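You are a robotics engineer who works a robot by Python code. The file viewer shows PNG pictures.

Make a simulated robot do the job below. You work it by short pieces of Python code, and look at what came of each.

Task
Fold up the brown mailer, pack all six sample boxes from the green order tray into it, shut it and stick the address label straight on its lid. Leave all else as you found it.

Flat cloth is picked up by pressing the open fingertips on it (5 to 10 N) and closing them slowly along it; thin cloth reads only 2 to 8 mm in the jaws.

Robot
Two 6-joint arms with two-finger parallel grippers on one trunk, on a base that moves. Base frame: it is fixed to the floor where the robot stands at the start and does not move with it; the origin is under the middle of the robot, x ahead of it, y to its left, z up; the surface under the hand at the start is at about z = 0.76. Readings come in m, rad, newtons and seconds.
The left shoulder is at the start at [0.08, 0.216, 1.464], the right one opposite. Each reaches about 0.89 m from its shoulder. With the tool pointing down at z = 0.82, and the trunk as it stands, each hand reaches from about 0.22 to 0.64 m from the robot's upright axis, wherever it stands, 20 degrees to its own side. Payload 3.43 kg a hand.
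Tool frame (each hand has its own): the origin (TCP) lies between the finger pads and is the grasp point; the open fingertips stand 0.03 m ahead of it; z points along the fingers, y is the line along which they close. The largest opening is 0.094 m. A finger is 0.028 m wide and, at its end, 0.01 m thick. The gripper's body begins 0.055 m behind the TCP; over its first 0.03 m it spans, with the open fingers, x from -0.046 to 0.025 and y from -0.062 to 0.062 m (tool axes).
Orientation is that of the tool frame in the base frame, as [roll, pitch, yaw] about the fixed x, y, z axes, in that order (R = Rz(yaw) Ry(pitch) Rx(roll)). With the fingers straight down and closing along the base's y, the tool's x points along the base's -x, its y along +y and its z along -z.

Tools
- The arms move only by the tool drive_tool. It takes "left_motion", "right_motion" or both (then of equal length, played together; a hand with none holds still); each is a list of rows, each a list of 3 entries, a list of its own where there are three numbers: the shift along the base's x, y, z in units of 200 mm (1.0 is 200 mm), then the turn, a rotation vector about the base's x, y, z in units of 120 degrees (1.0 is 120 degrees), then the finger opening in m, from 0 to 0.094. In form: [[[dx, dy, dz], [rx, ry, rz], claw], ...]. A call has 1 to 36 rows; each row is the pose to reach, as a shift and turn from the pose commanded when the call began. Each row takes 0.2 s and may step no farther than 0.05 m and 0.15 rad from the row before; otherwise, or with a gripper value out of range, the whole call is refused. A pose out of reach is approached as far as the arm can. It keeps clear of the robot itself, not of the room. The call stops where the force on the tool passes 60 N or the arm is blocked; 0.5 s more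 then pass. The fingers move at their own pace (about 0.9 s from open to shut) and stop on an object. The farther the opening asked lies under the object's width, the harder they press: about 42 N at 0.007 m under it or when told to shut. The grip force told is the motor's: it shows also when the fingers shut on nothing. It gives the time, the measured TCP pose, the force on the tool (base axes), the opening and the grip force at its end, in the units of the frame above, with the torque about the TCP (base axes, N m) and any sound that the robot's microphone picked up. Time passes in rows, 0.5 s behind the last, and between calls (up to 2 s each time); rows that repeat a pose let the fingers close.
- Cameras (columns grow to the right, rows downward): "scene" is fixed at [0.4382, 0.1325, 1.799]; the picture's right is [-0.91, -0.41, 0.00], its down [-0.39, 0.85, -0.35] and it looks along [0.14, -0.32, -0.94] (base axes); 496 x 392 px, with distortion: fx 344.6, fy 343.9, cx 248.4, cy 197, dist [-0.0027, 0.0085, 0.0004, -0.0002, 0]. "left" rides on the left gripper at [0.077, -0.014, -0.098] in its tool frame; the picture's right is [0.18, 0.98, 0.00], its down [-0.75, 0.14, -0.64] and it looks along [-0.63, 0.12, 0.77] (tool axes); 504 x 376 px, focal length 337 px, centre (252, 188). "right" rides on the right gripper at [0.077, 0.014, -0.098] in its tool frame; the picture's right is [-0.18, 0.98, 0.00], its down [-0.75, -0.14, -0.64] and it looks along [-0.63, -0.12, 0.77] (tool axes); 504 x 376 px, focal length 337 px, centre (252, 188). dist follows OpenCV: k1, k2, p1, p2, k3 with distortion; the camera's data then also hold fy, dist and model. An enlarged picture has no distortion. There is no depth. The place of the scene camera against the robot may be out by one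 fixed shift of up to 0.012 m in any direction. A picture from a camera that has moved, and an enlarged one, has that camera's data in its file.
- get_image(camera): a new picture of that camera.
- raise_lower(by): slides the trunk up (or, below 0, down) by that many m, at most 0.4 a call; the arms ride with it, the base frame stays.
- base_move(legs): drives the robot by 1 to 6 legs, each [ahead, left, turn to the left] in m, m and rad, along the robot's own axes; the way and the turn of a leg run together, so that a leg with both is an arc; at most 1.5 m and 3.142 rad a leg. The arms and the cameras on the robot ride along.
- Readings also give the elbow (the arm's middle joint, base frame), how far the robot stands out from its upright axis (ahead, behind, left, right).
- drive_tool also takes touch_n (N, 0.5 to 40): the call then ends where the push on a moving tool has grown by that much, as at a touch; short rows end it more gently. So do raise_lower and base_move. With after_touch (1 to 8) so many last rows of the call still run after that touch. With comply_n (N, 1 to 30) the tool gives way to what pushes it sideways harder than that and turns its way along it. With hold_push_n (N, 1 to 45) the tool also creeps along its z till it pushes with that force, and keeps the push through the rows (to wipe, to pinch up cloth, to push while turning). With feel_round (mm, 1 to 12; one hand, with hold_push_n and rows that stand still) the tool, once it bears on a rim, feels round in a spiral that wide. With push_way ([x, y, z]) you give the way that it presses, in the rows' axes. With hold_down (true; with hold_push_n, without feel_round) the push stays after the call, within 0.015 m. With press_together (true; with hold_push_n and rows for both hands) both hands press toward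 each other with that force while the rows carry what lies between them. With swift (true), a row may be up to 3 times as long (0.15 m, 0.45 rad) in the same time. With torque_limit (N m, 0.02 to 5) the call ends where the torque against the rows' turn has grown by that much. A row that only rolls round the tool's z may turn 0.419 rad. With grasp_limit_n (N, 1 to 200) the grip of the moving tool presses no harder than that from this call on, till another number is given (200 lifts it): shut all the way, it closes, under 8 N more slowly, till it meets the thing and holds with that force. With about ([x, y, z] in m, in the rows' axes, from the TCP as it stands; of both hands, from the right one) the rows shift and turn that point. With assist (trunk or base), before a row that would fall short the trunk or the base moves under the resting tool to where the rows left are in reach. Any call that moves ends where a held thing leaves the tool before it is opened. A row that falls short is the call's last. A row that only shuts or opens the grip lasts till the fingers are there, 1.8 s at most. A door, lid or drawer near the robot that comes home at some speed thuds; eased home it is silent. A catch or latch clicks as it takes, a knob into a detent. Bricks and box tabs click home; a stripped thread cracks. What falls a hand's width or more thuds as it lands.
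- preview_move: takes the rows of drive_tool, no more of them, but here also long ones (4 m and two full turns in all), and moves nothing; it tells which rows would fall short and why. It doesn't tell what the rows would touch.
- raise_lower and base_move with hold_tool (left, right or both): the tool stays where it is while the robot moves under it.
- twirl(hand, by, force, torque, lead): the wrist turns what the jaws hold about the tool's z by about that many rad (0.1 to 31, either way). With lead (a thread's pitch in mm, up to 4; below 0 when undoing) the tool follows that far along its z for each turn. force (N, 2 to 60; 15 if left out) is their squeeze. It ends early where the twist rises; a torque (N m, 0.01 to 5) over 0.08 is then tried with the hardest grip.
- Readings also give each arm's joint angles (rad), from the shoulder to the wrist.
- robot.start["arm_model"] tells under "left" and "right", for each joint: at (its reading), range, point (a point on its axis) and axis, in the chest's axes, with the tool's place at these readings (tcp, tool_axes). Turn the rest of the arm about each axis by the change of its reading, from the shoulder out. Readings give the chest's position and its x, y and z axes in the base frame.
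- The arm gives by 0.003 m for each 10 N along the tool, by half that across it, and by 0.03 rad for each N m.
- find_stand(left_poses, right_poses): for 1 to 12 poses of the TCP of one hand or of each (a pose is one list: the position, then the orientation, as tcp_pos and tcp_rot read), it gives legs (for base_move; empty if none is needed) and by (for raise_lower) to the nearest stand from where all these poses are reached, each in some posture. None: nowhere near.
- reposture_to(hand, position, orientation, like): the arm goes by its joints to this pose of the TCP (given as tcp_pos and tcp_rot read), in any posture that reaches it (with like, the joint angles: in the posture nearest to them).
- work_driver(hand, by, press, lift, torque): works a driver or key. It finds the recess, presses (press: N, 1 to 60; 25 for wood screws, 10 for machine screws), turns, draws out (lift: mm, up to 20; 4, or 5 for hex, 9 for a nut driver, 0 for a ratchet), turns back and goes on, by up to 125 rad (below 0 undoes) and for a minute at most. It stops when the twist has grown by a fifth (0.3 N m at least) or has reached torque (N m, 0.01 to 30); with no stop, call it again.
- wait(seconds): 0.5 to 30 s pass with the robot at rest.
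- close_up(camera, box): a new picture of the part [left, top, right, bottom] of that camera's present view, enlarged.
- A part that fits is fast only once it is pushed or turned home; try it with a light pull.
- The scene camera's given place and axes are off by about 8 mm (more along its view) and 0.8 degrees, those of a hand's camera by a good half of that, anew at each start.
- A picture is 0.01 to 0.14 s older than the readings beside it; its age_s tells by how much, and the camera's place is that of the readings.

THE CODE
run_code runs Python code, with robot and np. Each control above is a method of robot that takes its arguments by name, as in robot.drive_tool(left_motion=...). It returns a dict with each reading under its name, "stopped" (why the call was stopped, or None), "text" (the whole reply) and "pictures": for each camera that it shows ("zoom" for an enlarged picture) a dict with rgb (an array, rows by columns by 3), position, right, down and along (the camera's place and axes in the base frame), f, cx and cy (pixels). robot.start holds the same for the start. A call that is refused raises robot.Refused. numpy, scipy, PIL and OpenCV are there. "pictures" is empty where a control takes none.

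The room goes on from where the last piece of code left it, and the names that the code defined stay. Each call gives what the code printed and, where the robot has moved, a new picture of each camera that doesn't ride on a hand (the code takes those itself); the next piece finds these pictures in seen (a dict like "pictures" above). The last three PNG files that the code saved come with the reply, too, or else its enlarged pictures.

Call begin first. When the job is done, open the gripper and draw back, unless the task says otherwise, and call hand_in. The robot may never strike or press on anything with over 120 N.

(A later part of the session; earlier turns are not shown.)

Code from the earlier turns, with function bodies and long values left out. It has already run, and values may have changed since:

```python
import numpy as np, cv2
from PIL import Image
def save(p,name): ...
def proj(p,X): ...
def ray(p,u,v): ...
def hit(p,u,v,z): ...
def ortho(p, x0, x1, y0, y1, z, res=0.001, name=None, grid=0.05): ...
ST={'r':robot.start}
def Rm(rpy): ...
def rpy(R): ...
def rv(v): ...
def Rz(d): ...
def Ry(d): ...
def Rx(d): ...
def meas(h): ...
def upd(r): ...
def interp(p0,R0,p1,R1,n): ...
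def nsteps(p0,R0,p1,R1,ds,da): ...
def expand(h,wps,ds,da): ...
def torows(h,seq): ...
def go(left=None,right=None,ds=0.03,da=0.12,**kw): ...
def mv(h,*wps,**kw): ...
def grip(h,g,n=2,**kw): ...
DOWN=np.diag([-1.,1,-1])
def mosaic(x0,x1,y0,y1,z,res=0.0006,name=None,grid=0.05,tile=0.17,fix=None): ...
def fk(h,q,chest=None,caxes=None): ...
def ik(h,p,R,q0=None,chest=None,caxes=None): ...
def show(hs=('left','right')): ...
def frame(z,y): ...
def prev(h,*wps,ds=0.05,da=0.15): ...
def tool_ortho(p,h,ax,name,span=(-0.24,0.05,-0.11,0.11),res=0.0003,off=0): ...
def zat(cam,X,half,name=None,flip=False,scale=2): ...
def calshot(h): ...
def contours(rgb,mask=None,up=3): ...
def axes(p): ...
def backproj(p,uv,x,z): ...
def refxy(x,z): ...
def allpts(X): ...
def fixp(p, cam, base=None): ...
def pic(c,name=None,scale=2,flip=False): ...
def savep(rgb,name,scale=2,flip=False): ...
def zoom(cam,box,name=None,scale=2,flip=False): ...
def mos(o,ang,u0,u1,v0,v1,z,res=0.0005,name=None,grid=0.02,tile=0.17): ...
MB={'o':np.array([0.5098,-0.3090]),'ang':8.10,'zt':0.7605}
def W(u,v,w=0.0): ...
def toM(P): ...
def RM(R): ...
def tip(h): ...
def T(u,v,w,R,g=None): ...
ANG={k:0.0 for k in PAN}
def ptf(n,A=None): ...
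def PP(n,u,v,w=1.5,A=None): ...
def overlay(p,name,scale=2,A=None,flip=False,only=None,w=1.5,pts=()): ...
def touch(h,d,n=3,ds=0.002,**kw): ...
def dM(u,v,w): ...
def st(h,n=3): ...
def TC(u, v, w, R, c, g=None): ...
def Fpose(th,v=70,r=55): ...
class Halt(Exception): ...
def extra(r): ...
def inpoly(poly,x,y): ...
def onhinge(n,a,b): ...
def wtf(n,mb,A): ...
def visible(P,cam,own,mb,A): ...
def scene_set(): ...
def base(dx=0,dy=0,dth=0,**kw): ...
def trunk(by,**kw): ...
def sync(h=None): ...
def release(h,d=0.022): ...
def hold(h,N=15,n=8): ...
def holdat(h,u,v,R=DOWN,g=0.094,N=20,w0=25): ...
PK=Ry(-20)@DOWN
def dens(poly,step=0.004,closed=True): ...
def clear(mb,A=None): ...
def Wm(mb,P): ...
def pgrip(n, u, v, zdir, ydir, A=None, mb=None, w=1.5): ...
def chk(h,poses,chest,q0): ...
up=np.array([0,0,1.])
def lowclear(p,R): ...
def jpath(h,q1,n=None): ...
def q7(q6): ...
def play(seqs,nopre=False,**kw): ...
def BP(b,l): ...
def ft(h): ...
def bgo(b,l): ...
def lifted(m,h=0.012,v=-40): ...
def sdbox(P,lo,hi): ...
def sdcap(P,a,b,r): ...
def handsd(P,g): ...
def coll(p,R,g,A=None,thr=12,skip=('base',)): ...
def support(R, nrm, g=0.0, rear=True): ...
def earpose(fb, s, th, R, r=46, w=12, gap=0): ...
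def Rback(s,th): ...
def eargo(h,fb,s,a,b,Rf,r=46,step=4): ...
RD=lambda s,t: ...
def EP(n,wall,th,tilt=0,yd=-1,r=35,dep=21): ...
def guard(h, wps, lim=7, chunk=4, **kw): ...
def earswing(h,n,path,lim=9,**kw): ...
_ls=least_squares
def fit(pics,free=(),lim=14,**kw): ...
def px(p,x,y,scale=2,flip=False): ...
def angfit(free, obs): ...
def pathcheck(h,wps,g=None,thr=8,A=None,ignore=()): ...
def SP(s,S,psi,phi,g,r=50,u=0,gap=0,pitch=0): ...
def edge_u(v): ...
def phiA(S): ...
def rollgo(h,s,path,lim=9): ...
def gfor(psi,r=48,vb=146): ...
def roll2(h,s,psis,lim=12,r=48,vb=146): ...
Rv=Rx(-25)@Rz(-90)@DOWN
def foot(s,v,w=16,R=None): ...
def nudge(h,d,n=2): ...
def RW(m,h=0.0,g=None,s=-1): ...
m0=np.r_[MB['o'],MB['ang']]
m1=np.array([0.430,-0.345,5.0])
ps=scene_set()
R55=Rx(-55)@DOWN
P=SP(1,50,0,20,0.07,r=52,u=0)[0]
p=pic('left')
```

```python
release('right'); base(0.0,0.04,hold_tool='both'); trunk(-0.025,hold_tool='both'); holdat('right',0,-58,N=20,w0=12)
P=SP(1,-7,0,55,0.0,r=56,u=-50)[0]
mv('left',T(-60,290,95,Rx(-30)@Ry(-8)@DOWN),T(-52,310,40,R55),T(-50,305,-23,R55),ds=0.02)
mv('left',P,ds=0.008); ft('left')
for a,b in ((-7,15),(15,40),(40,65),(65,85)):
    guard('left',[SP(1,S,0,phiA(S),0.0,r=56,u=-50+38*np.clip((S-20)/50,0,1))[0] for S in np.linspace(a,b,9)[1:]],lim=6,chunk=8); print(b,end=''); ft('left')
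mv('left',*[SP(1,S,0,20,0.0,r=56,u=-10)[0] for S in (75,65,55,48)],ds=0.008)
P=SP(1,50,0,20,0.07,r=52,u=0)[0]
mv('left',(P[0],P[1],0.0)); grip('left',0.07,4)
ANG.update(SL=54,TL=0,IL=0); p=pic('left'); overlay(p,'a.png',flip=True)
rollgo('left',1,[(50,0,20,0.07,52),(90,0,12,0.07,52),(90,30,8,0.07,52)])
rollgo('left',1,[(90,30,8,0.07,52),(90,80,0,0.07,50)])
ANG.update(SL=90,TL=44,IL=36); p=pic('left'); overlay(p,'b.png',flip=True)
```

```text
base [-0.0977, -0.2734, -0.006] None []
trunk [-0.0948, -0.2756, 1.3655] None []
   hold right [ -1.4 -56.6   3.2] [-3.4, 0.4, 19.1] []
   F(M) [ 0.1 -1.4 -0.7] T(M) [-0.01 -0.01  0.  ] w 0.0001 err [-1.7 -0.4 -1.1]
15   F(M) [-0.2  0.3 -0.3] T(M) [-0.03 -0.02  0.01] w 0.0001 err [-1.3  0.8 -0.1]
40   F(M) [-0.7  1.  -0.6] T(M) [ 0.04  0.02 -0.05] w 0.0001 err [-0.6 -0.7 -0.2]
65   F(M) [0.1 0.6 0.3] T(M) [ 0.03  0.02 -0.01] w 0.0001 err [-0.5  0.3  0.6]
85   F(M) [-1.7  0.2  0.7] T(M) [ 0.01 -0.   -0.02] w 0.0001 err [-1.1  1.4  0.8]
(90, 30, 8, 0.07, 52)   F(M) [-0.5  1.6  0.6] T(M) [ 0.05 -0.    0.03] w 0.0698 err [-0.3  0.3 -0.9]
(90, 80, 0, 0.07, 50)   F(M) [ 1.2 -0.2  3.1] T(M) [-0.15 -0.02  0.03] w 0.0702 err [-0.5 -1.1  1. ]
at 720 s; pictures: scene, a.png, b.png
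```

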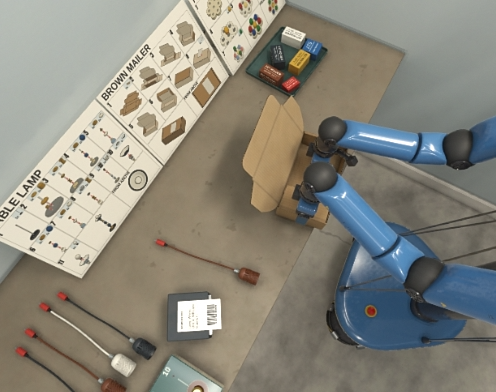

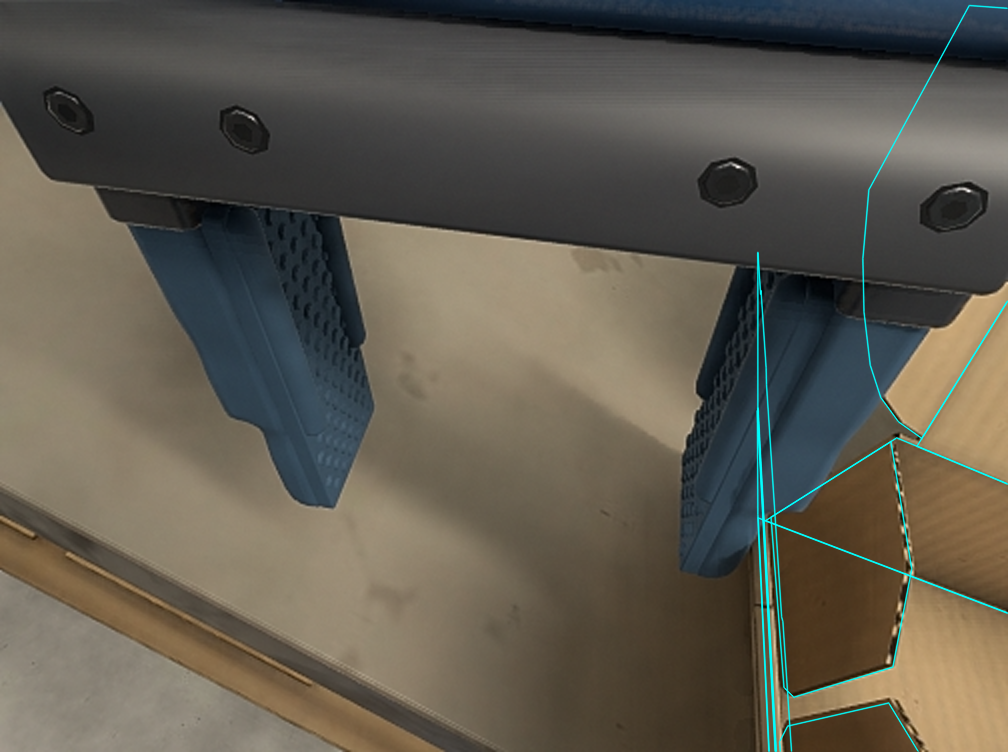

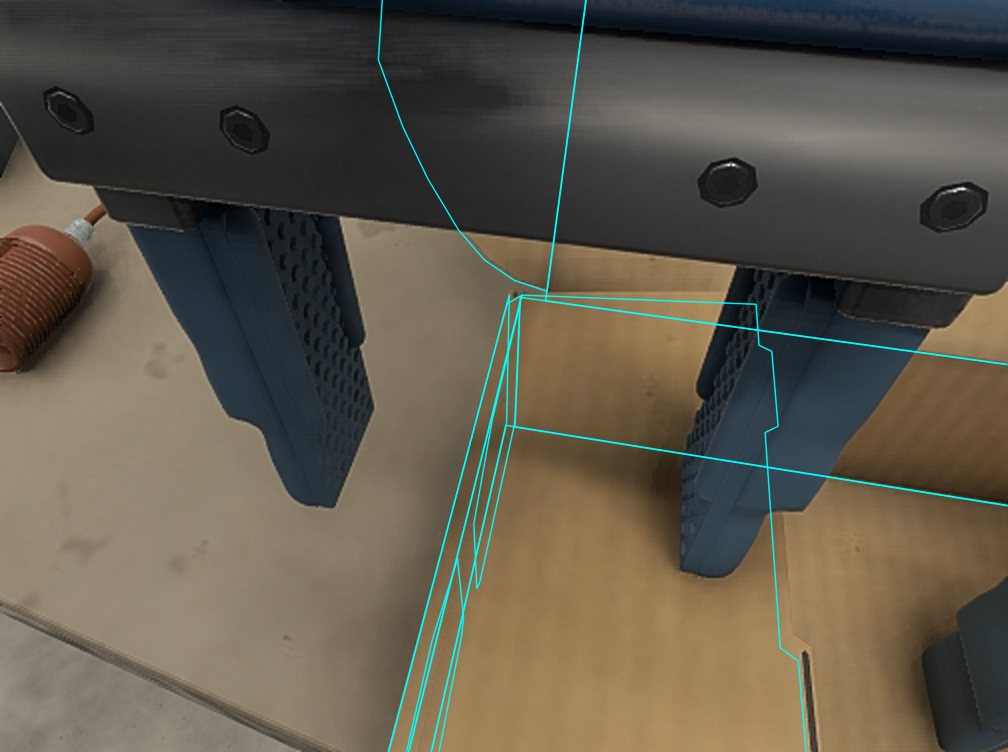

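```python
rollgo('left',1,[(90,80,0,0.07,50),(90,110,0,0.07,48)])
P=SP(1,90,115,0,0.064,r=48)[0]; play({'left':[P,P]})
roll2('left',1,[122,131,139,146])
savep(pic('left')['rgb'],'a.png',flip=True)
roll2('left',1,[152,158,163],lim=14,r=54,vb=145.5)
print(np.round(toM(tip('left')),1))
for g,v,w in ((0.024,133,15),(0.020,134.5,14),(0.016,135.5,13)):
    r=play({'left':[T(0,v,w,DOWN,g)]*3},grasp_limit_n=45); print(g,r['left_grasp_force'],extra(r),end=''); ft('left')
zat('left',W(-39,128,3),60,'b.png',flip=True)
```

```text
(90, 110, 0, 0.07, 48)   F(M) [-1.   0.4  2.5] T(M) [-0.08  0.03 -0.02] w 0.0702 err [0.6 0.5 1.2]
122   F(M) [ 0.4 -0.1  3.1] T(M) [-0.09  0.03  0.01] w 0.0552 err [-1.1 -1.5  1.7]
131   F(M) [-0.5 -1.4  2.3] T(M) [-0.1   0.04 -0.01] w 0.0502 err [0.2 0.5 2.4]
139   F(M) [-0.7 -1.4  1.8] T(M) [-0.1   0.05 -0.02] w 0.0468 err [-1.  -1.8  2.8]
146   F(M) [-0.6 -2.6  2.3] T(M) [-0.11  0.05  0.  ] w 0.0418 err [-0.8 -1.7  1. ]
152   F(M) [ 0.2 -1.6  0.9] T(M) [-0.08  0.02  0.04] w 0.0401 err [-0.2 -1.6 -0.3]
158   F(M) [-0.7 -1.1  2.3] T(M) [-0.11 -0.01  0.01] w 0.0351 err [-1.3 -2.1  1.5]
163   F(M) [-0.2 -2.8  3.2] T(M) [-0.13  0.02  0.02] w 0.0305 err [-1.  -2.6  0. ]
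[ -0.9 128.6  19.6]
0.024 14.1 []   F(M) [-2.  -4.7 11.7] T(M) [-0.51  0.03  0.04] w 0.0264 err [-0.9 -4.6  4.3]
0.02 16.1 []   F(M) [-0.7 -4.3 13.1] T(M) [-0.79  0.17  0.05] w 0.0228 err [ 0.4 -4.   8.1]
0.016 21.9 []   F(M) [-3.5 -4.2 15.4] T(M) [-0.84  0.08  0.08] w 0.0196 err [-0.8 -3.4  8.4]
at 730 s; pictures: scene, a.png, b.png
```

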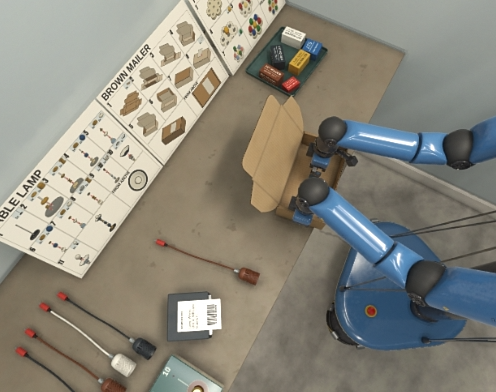

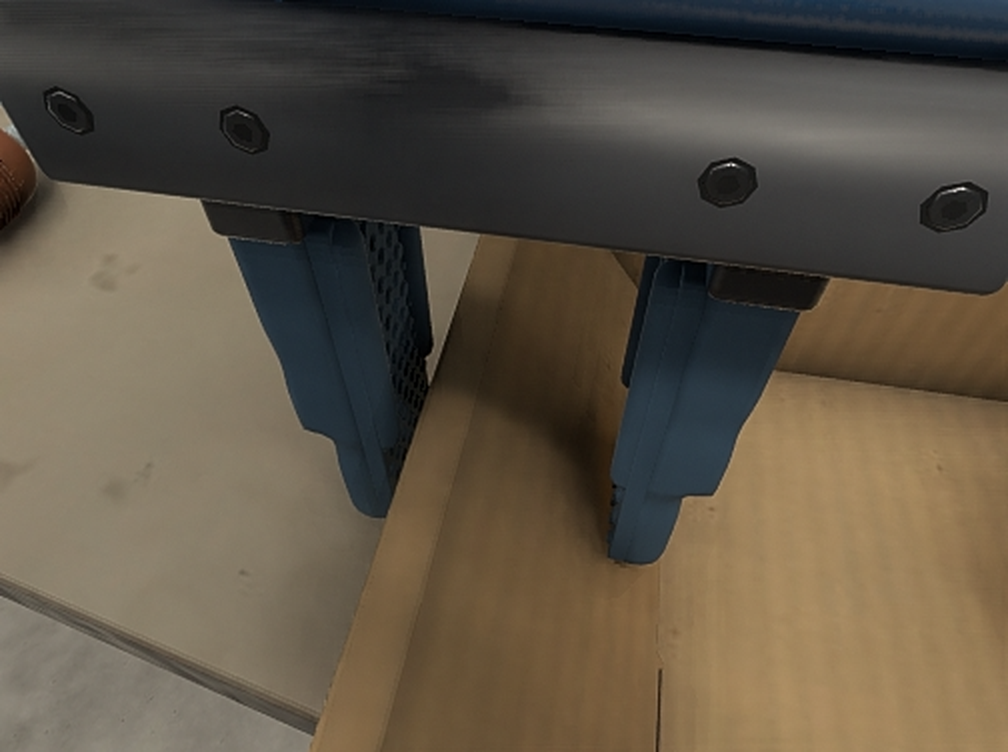

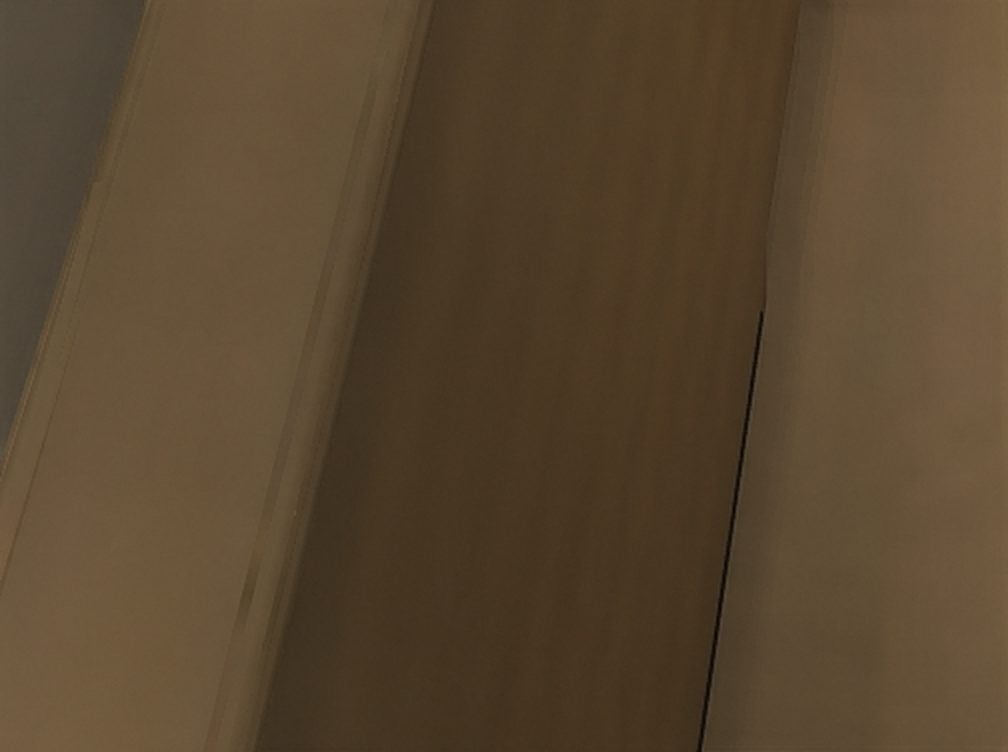

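```python
for g,v,w in ((0.0125,136,14),(0.009,136.5,14),(0.005,136.5,14)):
    r=play({'left':[T(0,v,w,DOWN,g)]*3}); print(g,r['left_grasp_force'],extra(r),end=''); ft('left')
    if extra(r): break
zat('left',W(-39,130,3),60,'b.png',flip=True)
```

```text
0.0125 24.0 []   F(M) [-2.2 -1.6 13.4] T(M) [-0.89  0.07  0.05] w 0.0166 err [-0.1 -3.   7.1]
0.009 41.4 []   F(M) [-1.4 -1.7 13.4] T(M) [-0.78  0.16  0.01] w 0.0146 err [ 0.2 -2.9  6.8]
0.005 41.9 []   F(M) [-2.  -0.7 13.3] T(M) [-0.73  0.12  0.03] w 0.0145 err [ 0.3 -2.8  6.8]
at 733 s; pictures: scene, b.png
```

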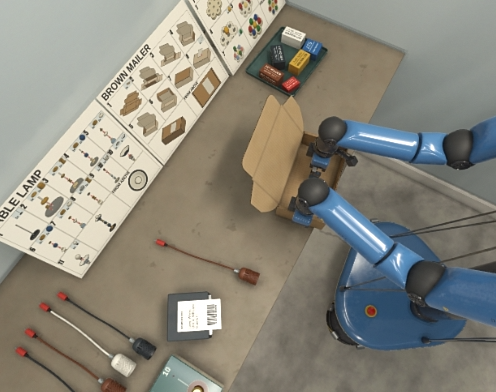

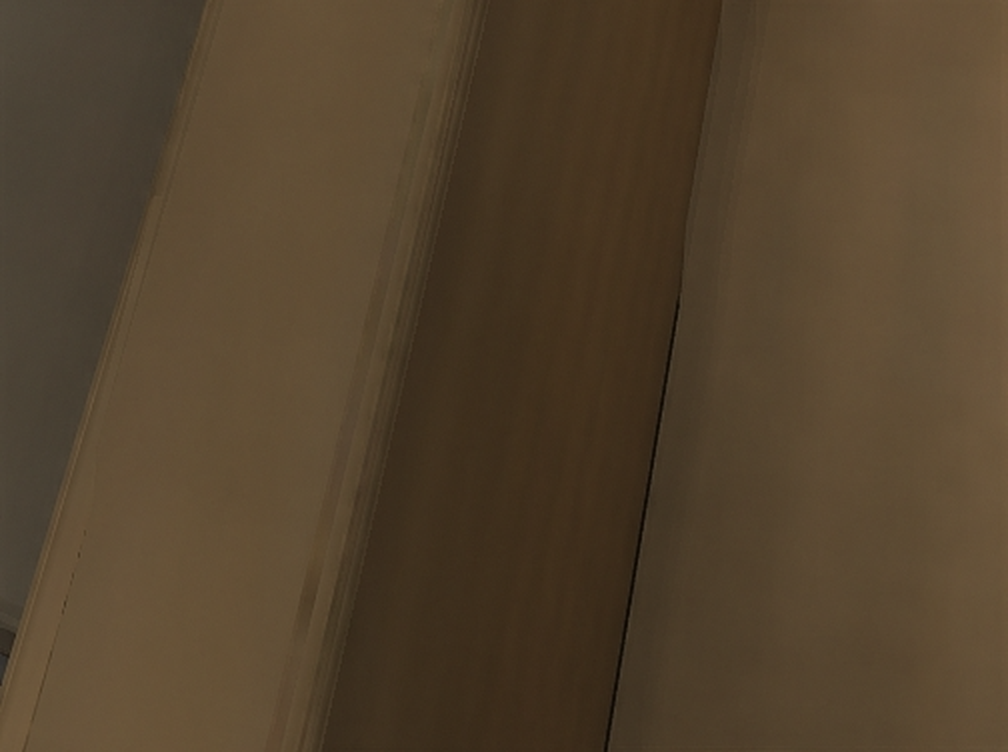

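```python
for a in (1.5,3,4.5,6,7.5):
    P=TC(0,136.5,63,Rx(a)@DOWN,(0,0,-49),0.005)
    r=play({'left':[P]*3}); print(a,r['left_grasp_force'],extra(r),end=''); ft('left')
    if extra(r) or np.linalg.norm(r['left_force'])>22: break
zat('left',W(-39,130,3),60,'b.png',flip=True)
```

```text
1.5 41.8 []   F(M) [-2.7 -1.8 12.8] T(M) [-1.03  0.15  0.02] w 0.0148 err [ 0.3 -3.3  6.7]
3 41.7 []   F(M) [-4.4 -1.  12.5] T(M) [-1.1   0.02  0.05] w 0.0141 err [ 0.3 -2.4  7. ]
4.5 41.8 []   F(M) [-4.9 -3.5 12.7] T(M) [-1.15  0.02  0.03] w 0.0137 err [ 0.6 -3.1  6.9]
6 41.5 []   F(M) [-4.   0.2 12.7] T(M) [-0.97  0.06  0.  ] w 0.014 err [-0.1 -3.7  6.2]
7.5 41.9 []   F(M) [-4.4 -3.3 10.7] T(M) [-1.28  0.11  0.05] w 0.0144 err [-0.1 -4.1  6. ]
at 737 s; pictures: scene, b.png
```

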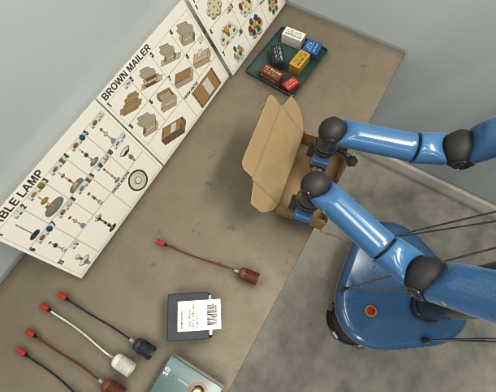

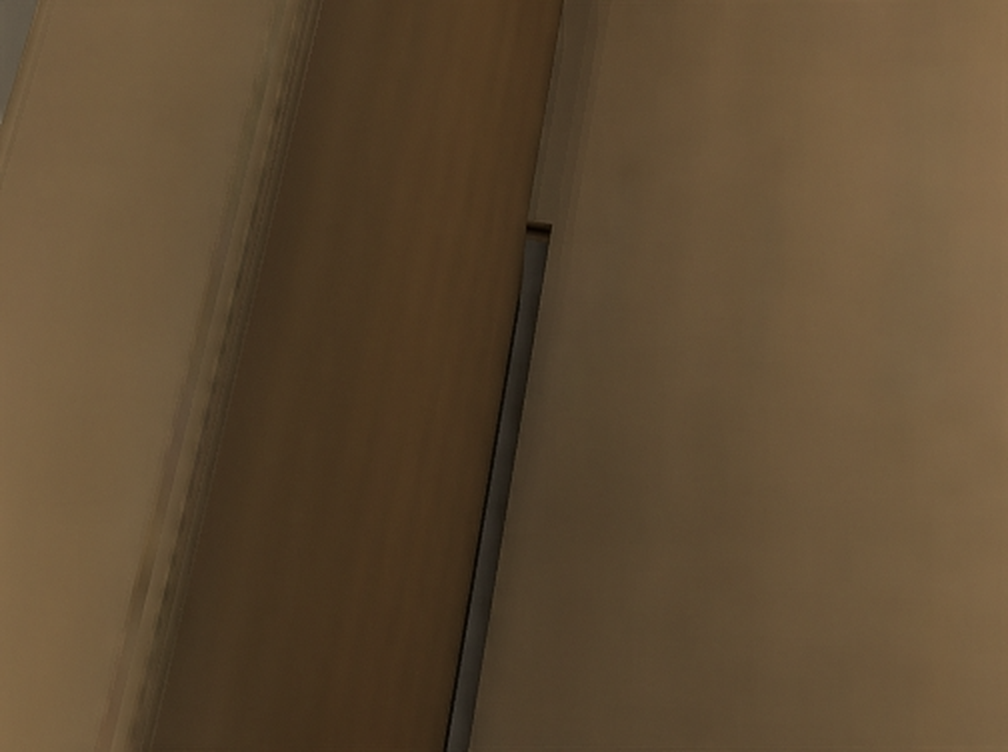

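```python
for a,N,w in ((5.5,25,62),(4.5,14,61),(4.0,9,59),(3,7,57)):
    P=TC(0,136.5,w,Rx(a)@DOWN,(0,0,-49),0.005)
    r=play({'left':[P]*4},grasp_limit_n=N); print(a,N,r['left_grasp_force'],extra(r),end=''); ft('left')
    if extra(r) or np.linalg.norm(r['left_force'])>25: break
zat('left',W(-39,130,3),60,'b.png',flip=True)
```

```text
5.5 25 25.1 []   F(M) [-3.2 -1.3 12.9] T(M) [-0.6   0.07  0.03] w 0.0145 err [ 0.  -3.5  7.2]
4.5 14 13.6 ['heard: click, click']   F(M) [-4.8  1.5 17.1] T(M) [-0.28 -0.02 -0.02] w 0.0148 err [ 0.7 -2.1  8.9]
at 739 s; pictures: scene, b.png
```

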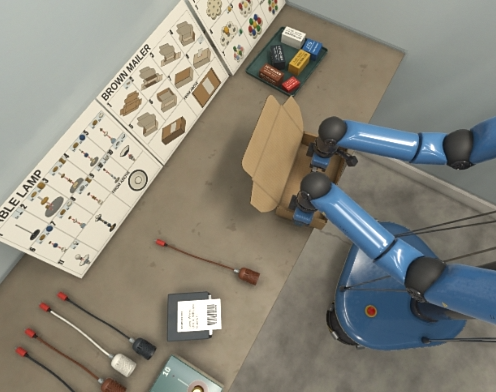

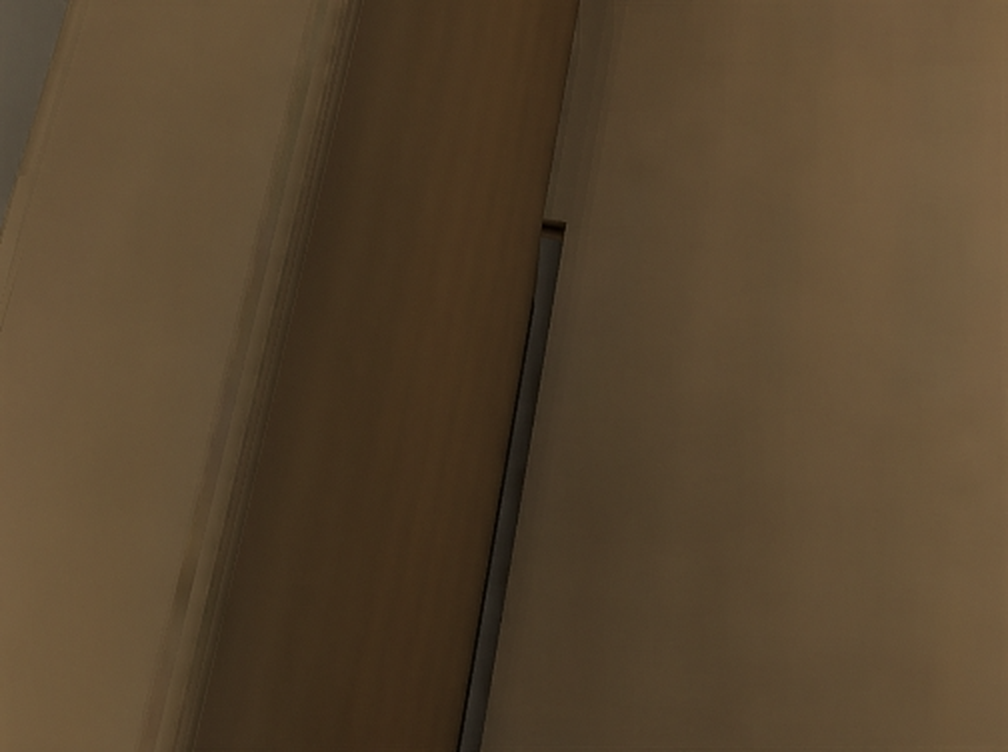

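```python
play({'left':[TC(0,135.5,67,Rx(2)@DOWN,(0,0,-49),0.005)]*2}); grip('left',0.035,3,grasp_limit_n=200); ft('left')
mv('left',T(0,136,90,DOWN),ds=0.015); grip('left',0.0,4); mv('left',T(0,135,76,DOWN),ds=0.006)
r=mv('left',T(0,135,63,DOWN),ds=0.001); print(np.round(toM(tip('left')),1),extra(r)); ft('left')
mv('left',T(0,135,100,DOWN),T(-60,260,110,PK),ds=0.015)
ANG.update(SL=90,TL=90,IL=90)
release('right'); mv('right',T(0,-58,100,DOWN))
Rv=Rx(25)@Rz(90)@DOWN
path=[T(0,-40,105,Rz(90)@DOWN,0.094),T(0,10,105,Rv),T(0,30,62,Rv)]
assert not pathcheck('right',path,g=0.094)
mv('right',*path)
pic('right','a.png',flip=True)
zat('right',W(-39,131,3),45,'b.png',flip=True); zat('right',W(39,131,3),45,'c.png',flip=True)
```

```text
F(M) [ 0.6 -0.3 -0.6] T(M) [-0.01 -0.02 -0.05] w 0.0349 err [-1.1 -0.3 -0.8]
[  0.3 134.5  71. ] []
   F(M) [-0.1  0.9 18.7] T(M) [ 0.07  0.08 -0.04] w 0.0 err [ 0.2 -0.4  8. ]
at 758 s; pictures: scene, a.png, b.png, c.png
```

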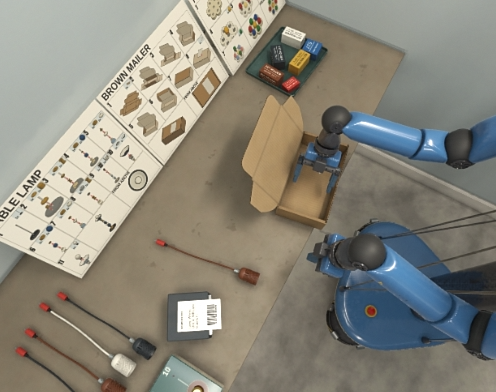

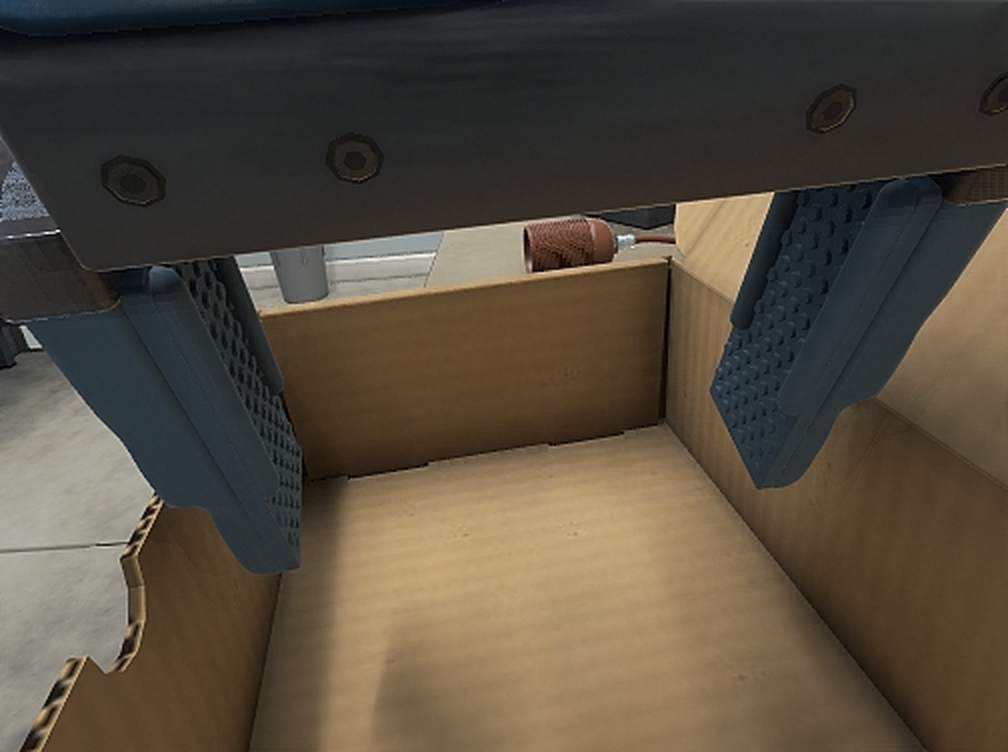

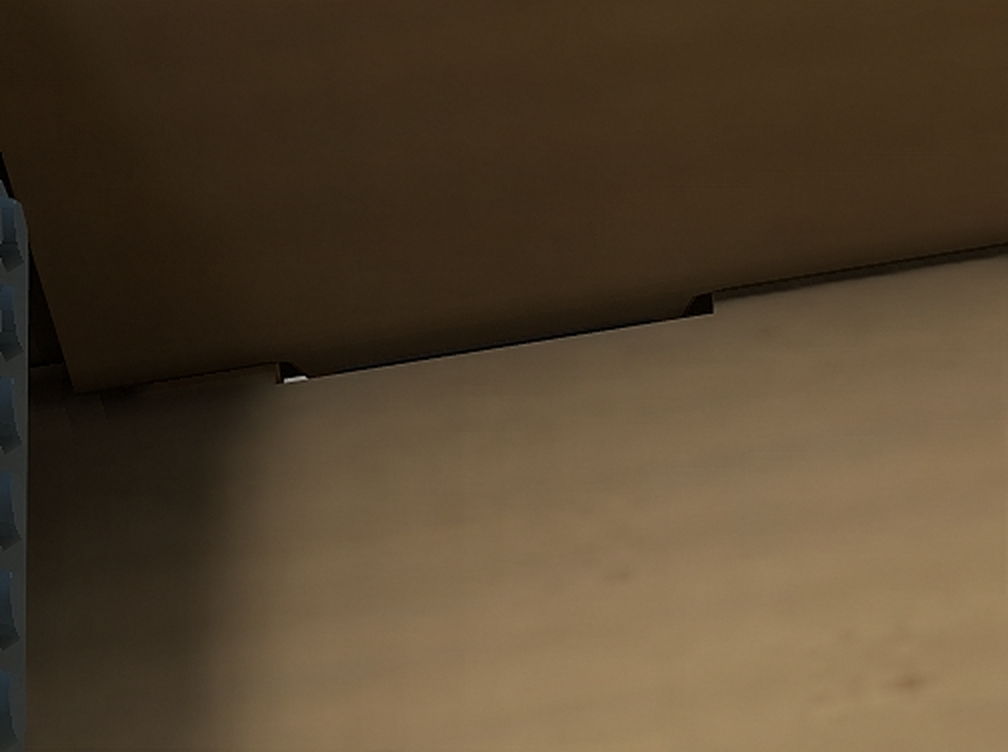

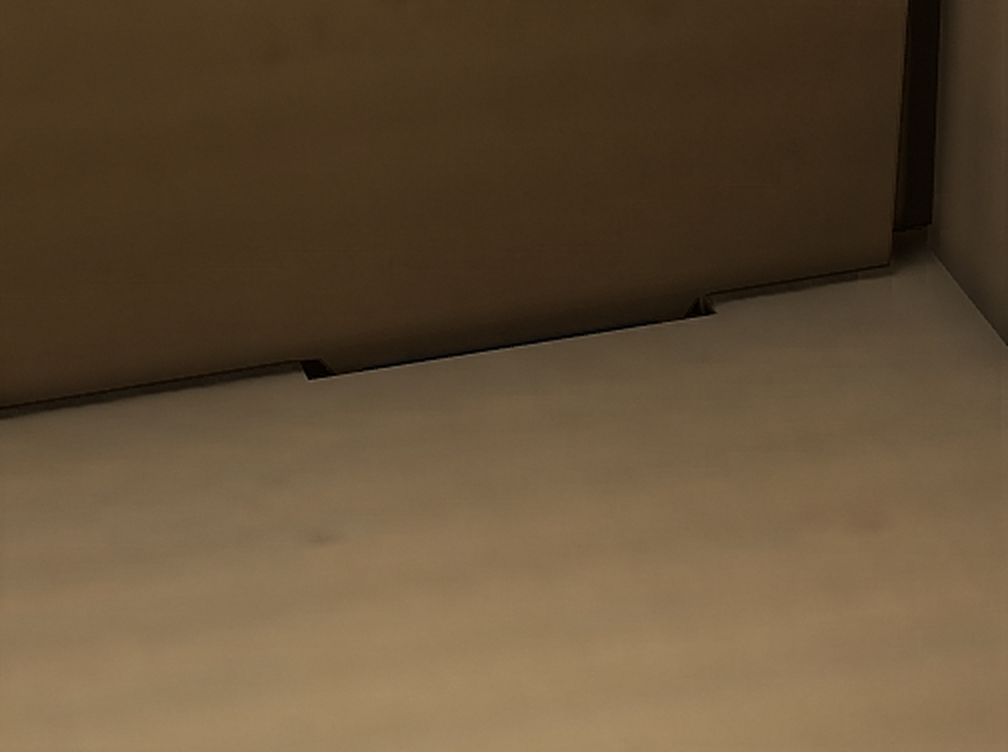

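```python
mv('right',T(0,10,105,Rv),T(0,-60,105,Rz(60)@DOWN),T(0,-136,100,DOWN,0.035))
ps=scene_set(); fit(ps,['B','lid'])
m0=np.r_[MB['o'],MB['ang']]; m1=np.array([0.455,-0.39,-3.0])
mv('right',RW(m0,0.04,0.035)); mv('right',RW(m0),ds=0.012); grip('right',0.0,4,grasp_limit_n=25); ft('right')
mv('right',*[RW(m0+(m1-m0)*s,0.0005) for s in np.linspace(0,1,7)[1:]],ds=0.008); ft('right')
grip('right',0.035,3); mv('right',RW(m1,0.05))
MB['o']=m1[:2].copy(); MB['ang']=m1[2]
mv('right',([0.36,-0.66,0.93],PK,0.094))
mv('left',([0.22,0.12,1.02],Rz(45)@Ry(-50)@DOWN))
ps=scene_set(); fit(ps,['B','lid']); overlay(ps[2],'a.png')
ZT=zat('scene',[0.70,-0.78,0.79],42,'b.png')
show()
```

```text
fit o [ 0.4291 -0.3442] ang 4.53 {'B': 86.7, 'lid': -33.1}
   F(M) [0.3 0.2 1. ] T(M) [-0.01  0.14  0.05] w 0.0083 err [-0.8  0.  -1.1]
   F(M) [ 0.1  0.2 -0.3] T(M) [-0.03  0.04  0.  ] w 0.0083 err [0.8 0.8 0.2]
Traceback (most recent call last):
  File "code94", line 10, in <module>
    mv('left',([0.22,0.12,1.02],Rz(45)@Ry(-50)@DOWN))
    ~~^^^^^^^^^^^^^^^^^^^^^^^^^^^^^^^^^^^^^^^^^^^^^^^
  File "code4", line 66, in mv
    def mv(h,*wps,**kw): return go(**{h:list(wps)},**kw)
                                ~~^^^^^^^^^^^^^^^^^^^^^^
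  File "code4", line 65, in go
    return play(seqs,**kw)
  File "code41", line 8, in play
    if 'every row is in reach' not in t: raise Halt('preview: '+t)
                                         ^^^^^^^^^^^^^^^^^^^^^^^^^
Halt: preview: left hand would fall short: row 9, 10 (row 9: the arm would meet the robot's body; short by 0.029 m and 0.087 rad; no clear posture reaches the last pose from here; it does with the base -0.071 m ahead and 0.071 to the left; it does with the tool turned by [0.122, 0.122, 0.192] rad about the base axes; with assist the robot looks for a place from which the rows are in reach)
at 772 s; pictures: scene, 1151_zoom.png, 1152_zoom.png, 1153_zoom.png
```

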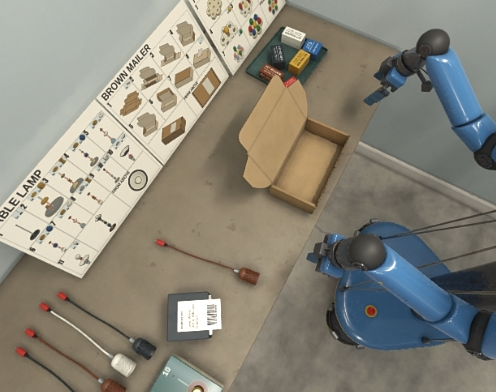

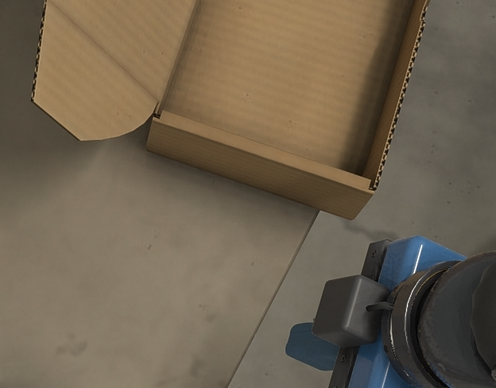

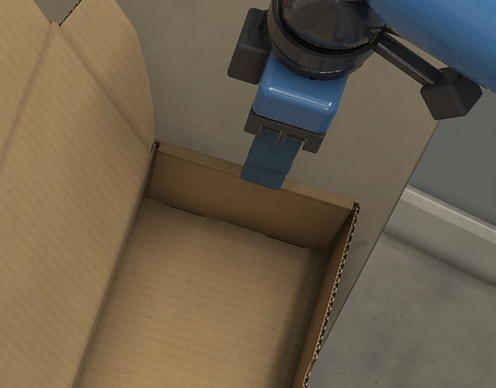

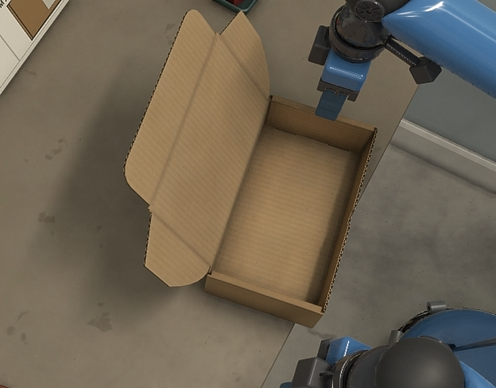

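```python
mv('left',([0.35,-0.03,0.97],Ry(-35)@DOWN))
P=jpath('left',[1.15,0.25,1.85,0,-1.3,0]); print(np.round(P[-1][0],3), min(p[2] for p,R in P))
mv('left',*P)
ps=scene_set(); fit(ps,['B','lid'])
mv('right',([0.33,-0.60,0.97],Ry(-30)@DOWN))
base(0.0,-0.25); base(0.11,0); show()
print(ST['r']['stands out'])
```

```text
[0.216 0.455 1.011] 0.9725641118148185
fit o [ 0.4582 -0.3895] ang -2.96 {'B': 89.1, 'lid': -35.7}
base [-0.0943, -0.5239, 0.005] None []
base [0.0149, -0.5269, -0.001] None []
L p [0.323  0.2044 1.0123] z [ 0.29  0.65 -0.7 ] y [-0.91  0.41 -0.  ] F [0.4, -0.4, 0.0] T [0.02, -0.01, 0.0] w 0.0 g 32.3 q [ 1.15  0.25  1.85  0.   -1.31  0.  ] err [0. 0. 0.]
R p [ 0.4373 -0.8511  0.9701] z [ 0.5  -0.   -0.87] y [0. 1. 0.] F [-0.1, 0.7, -0.1] T [0.0, -0.02, -0.01] w 0.0942 g 0.1 q [ 0.42 -0.15  2.31  0.2  -1.67 -0.34] err [0. 0. 0.]
[0.451, 0.371, 0.764, 0.385]
at 785 s; pictures: scene, 1174_zoom.png, 1175_zoom.png, 1176_zoom.png
```

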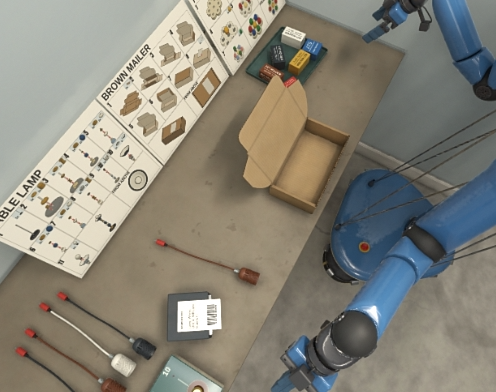

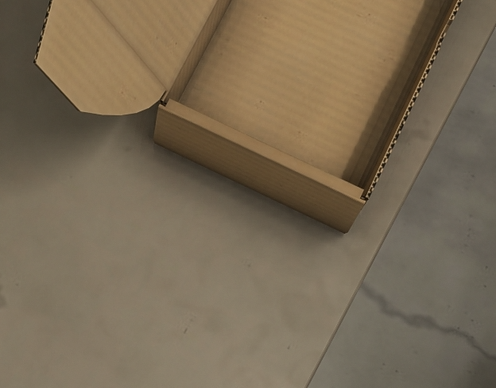

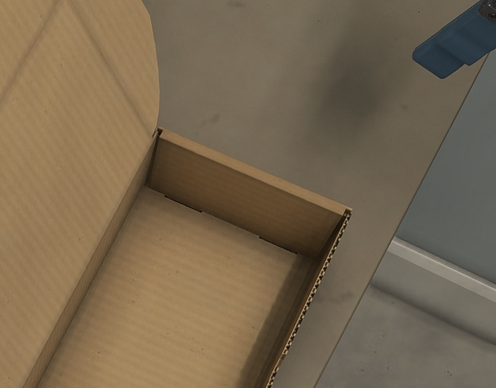

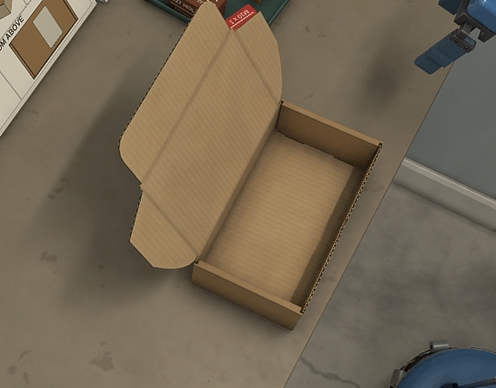

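```python
mv('right',([0.58,-0.80,0.96],Ry(-15)@DOWN),([0.63,-0.80,0.95],DOWN))
V1=pic('right','a.png',flip=True)
mv('right',([0.56,-0.78,0.90],Ry(-8)@DOWN))
V2=pic('right','b.png',flip=True)
ZT=zat('scene',[0.70,-0.78,0.79],42,'c.png')
```

```text
at 788 s; pictures: scene, a.png, b.png, c.png
```

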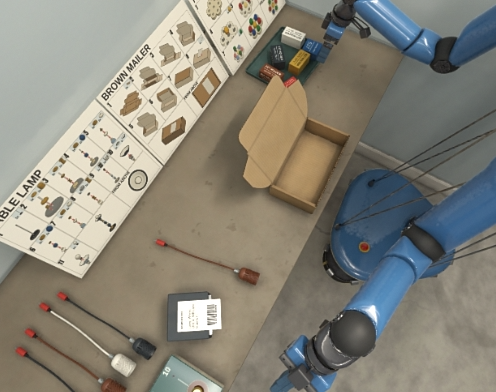

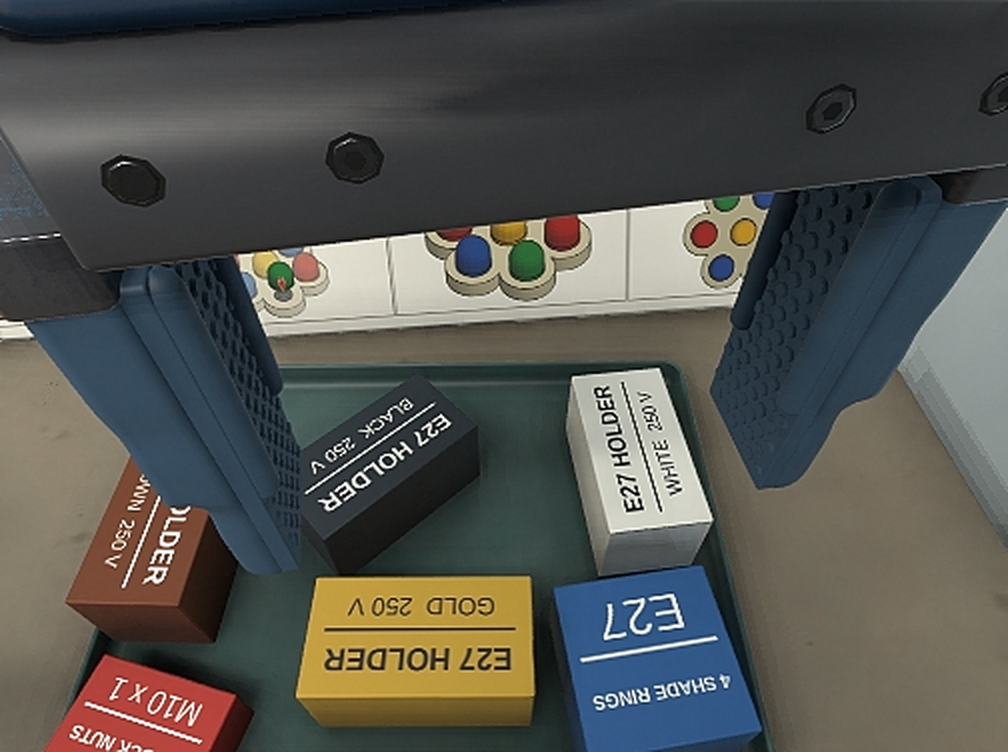

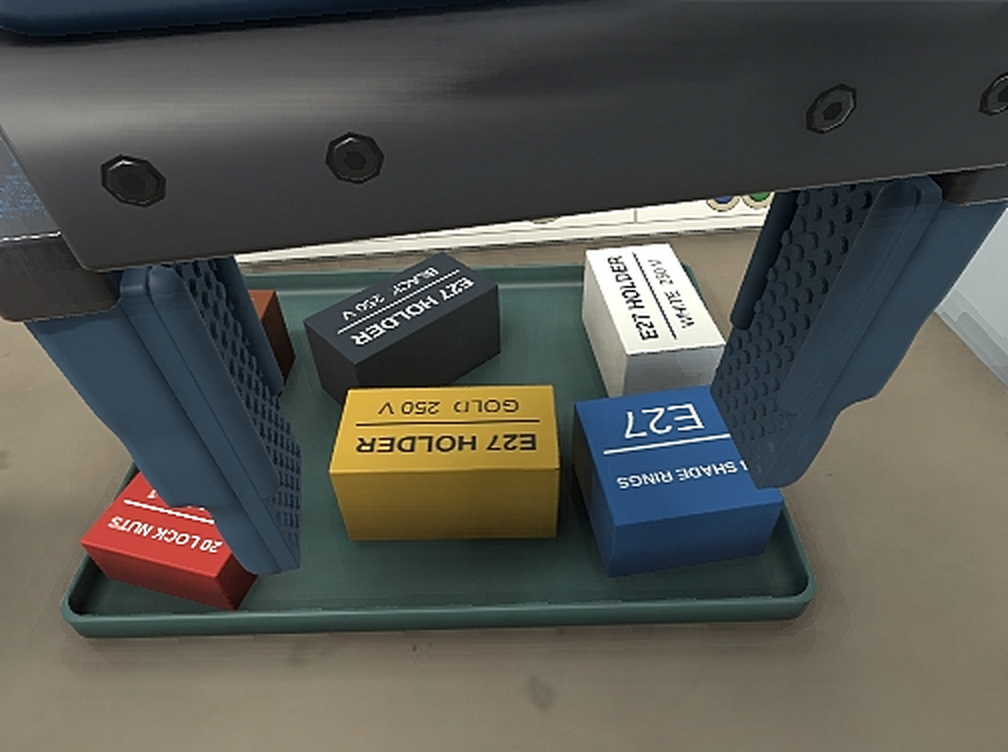

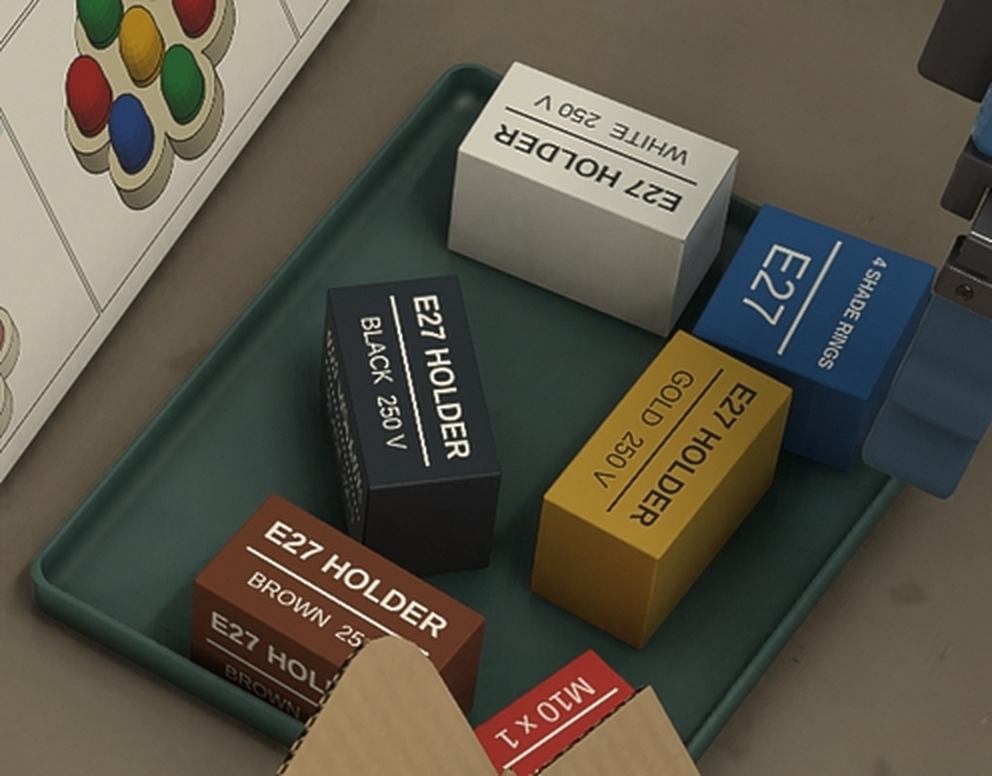

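```python
def corners(b,z=None):
    c=np.array([[1,1],[1,-1],[-1,-1],[-1,1]])*np.array([b[3],b[4]])/2  # FL,FR,NR,NL for yaw 0
    return np.c_[c@Rz(b[2])[:2,:2].T+b[:2],np.full(4,b[5] if z is None else z)]
OB={'gold':({0:(315,577),1:(532,576),2:(536,696),3:(295,698)},{0:(346,388),1:(552,385),2:(560,468),3:(329,470)},{0:(543,495),1:(679,331),2:(792,388),3:(659,558)}),
'white':({0:(571,375),1:(660,368),2:(712,524),3:(609,534)},{0:(587,250),1:(668,244),2:(725,345),3:(626,353)},{0:(457,150),1:(516,62),2:(739,150),3:(683,240)}),
'blue':({0:(553,587),1:(704,565)},{0:(574,401),3:(610,524)},{0:(694,322),1:(762,205),2:(936,266),3:(868,401)}),
'black':({1:(420,375),2:(478,425),3:(325,540)},{1:(441,252),2:(498,283),3:(355,364),0:(303,319)},{1:(328,288),2:(458,275),3:(500,474),0:(369,487)}),
'brown':({3:(66,601),2:(180,606)},{1:(274,291)},{0:(194,582),1:(274,494),2:(484,618)}),
'red':({0:(107,655),1:(236,693)},{3:(81,541),2:(217,571)},{1:(592,650),0:(476,728)})}
BX={}
for k,obs in OB.items():
    def f(b):
        C=corners(b); e=[]
        for p,o,fl in zip((V1,V2,ZT),obs,(True,True,False)):
            for i,q in o.items(): e+=list((proj(p,C[i])-px(p,*q,flip=fl))/p['f']*((C[i]-p['position'])@p['along'])*1000)
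        return e
    s=_ls(f,[0.68,-0.78,0,0.05,0.05,0.8],x_scale=[.001,.001,1,.001,.001,.001]); BX[k]=s.x
    print(k,np.round(s.x[:2],4),'yaw %.1f'%s.x[2],'size',np.round(s.x[3:5]*1000,1),'top',round((s.x[5]-0.76)*1000,1),'res',np.round(np.abs(s.fun).max(),1))
def drawboxes(p,name,flip=True,scale=2,B=None):
    im=cv2.resize(p['rgb'],None,fx=scale,fy=scale,interpolation=cv2.INTER_CUBIC)
    for k,b in (B or BX).items():
        for z in (None,0.763):
            uv=(proj(p,corners(b,z))+0.5)*scale-0.5; cv2.polylines(im,[np.round(uv*8).astype(np.int32)],True,(255,0,255) if z is None else (0,255,255),1,cv2.LINE_AA,3)
    Image.fromarray(im[::-1,::-1] if flip else im).save(name)
drawboxes(V2,'a.png'); drawboxes(ZT,'b.png',False)
```

```text
gold [ 0.6413 -0.7687] yaw -10.2 size [41.4 79.7] top 48.3 res 1.6
white [ 0.7039 -0.868 ] yaw -4.0 size [79.5 41.4] top 48.8 res 1.2
blue [ 0.6212 -0.8475] yaw -2.9 size [59.1 58.2] top 41.2 res 1.8
black [ 0.7224 -0.7586] yaw 32.2 size [41.2 78.8] top 47.8 res 1.8
brown [ 0.7107 -0.6716] yaw -11.8 size [78.9 41.6] top 46.5 res 1.3
red [ 0.6331 -0.6706] yaw -25.0 size [33.1 50.9] top 32.1 res 2.4
at 788 s; pictures: a.png, b.png
```

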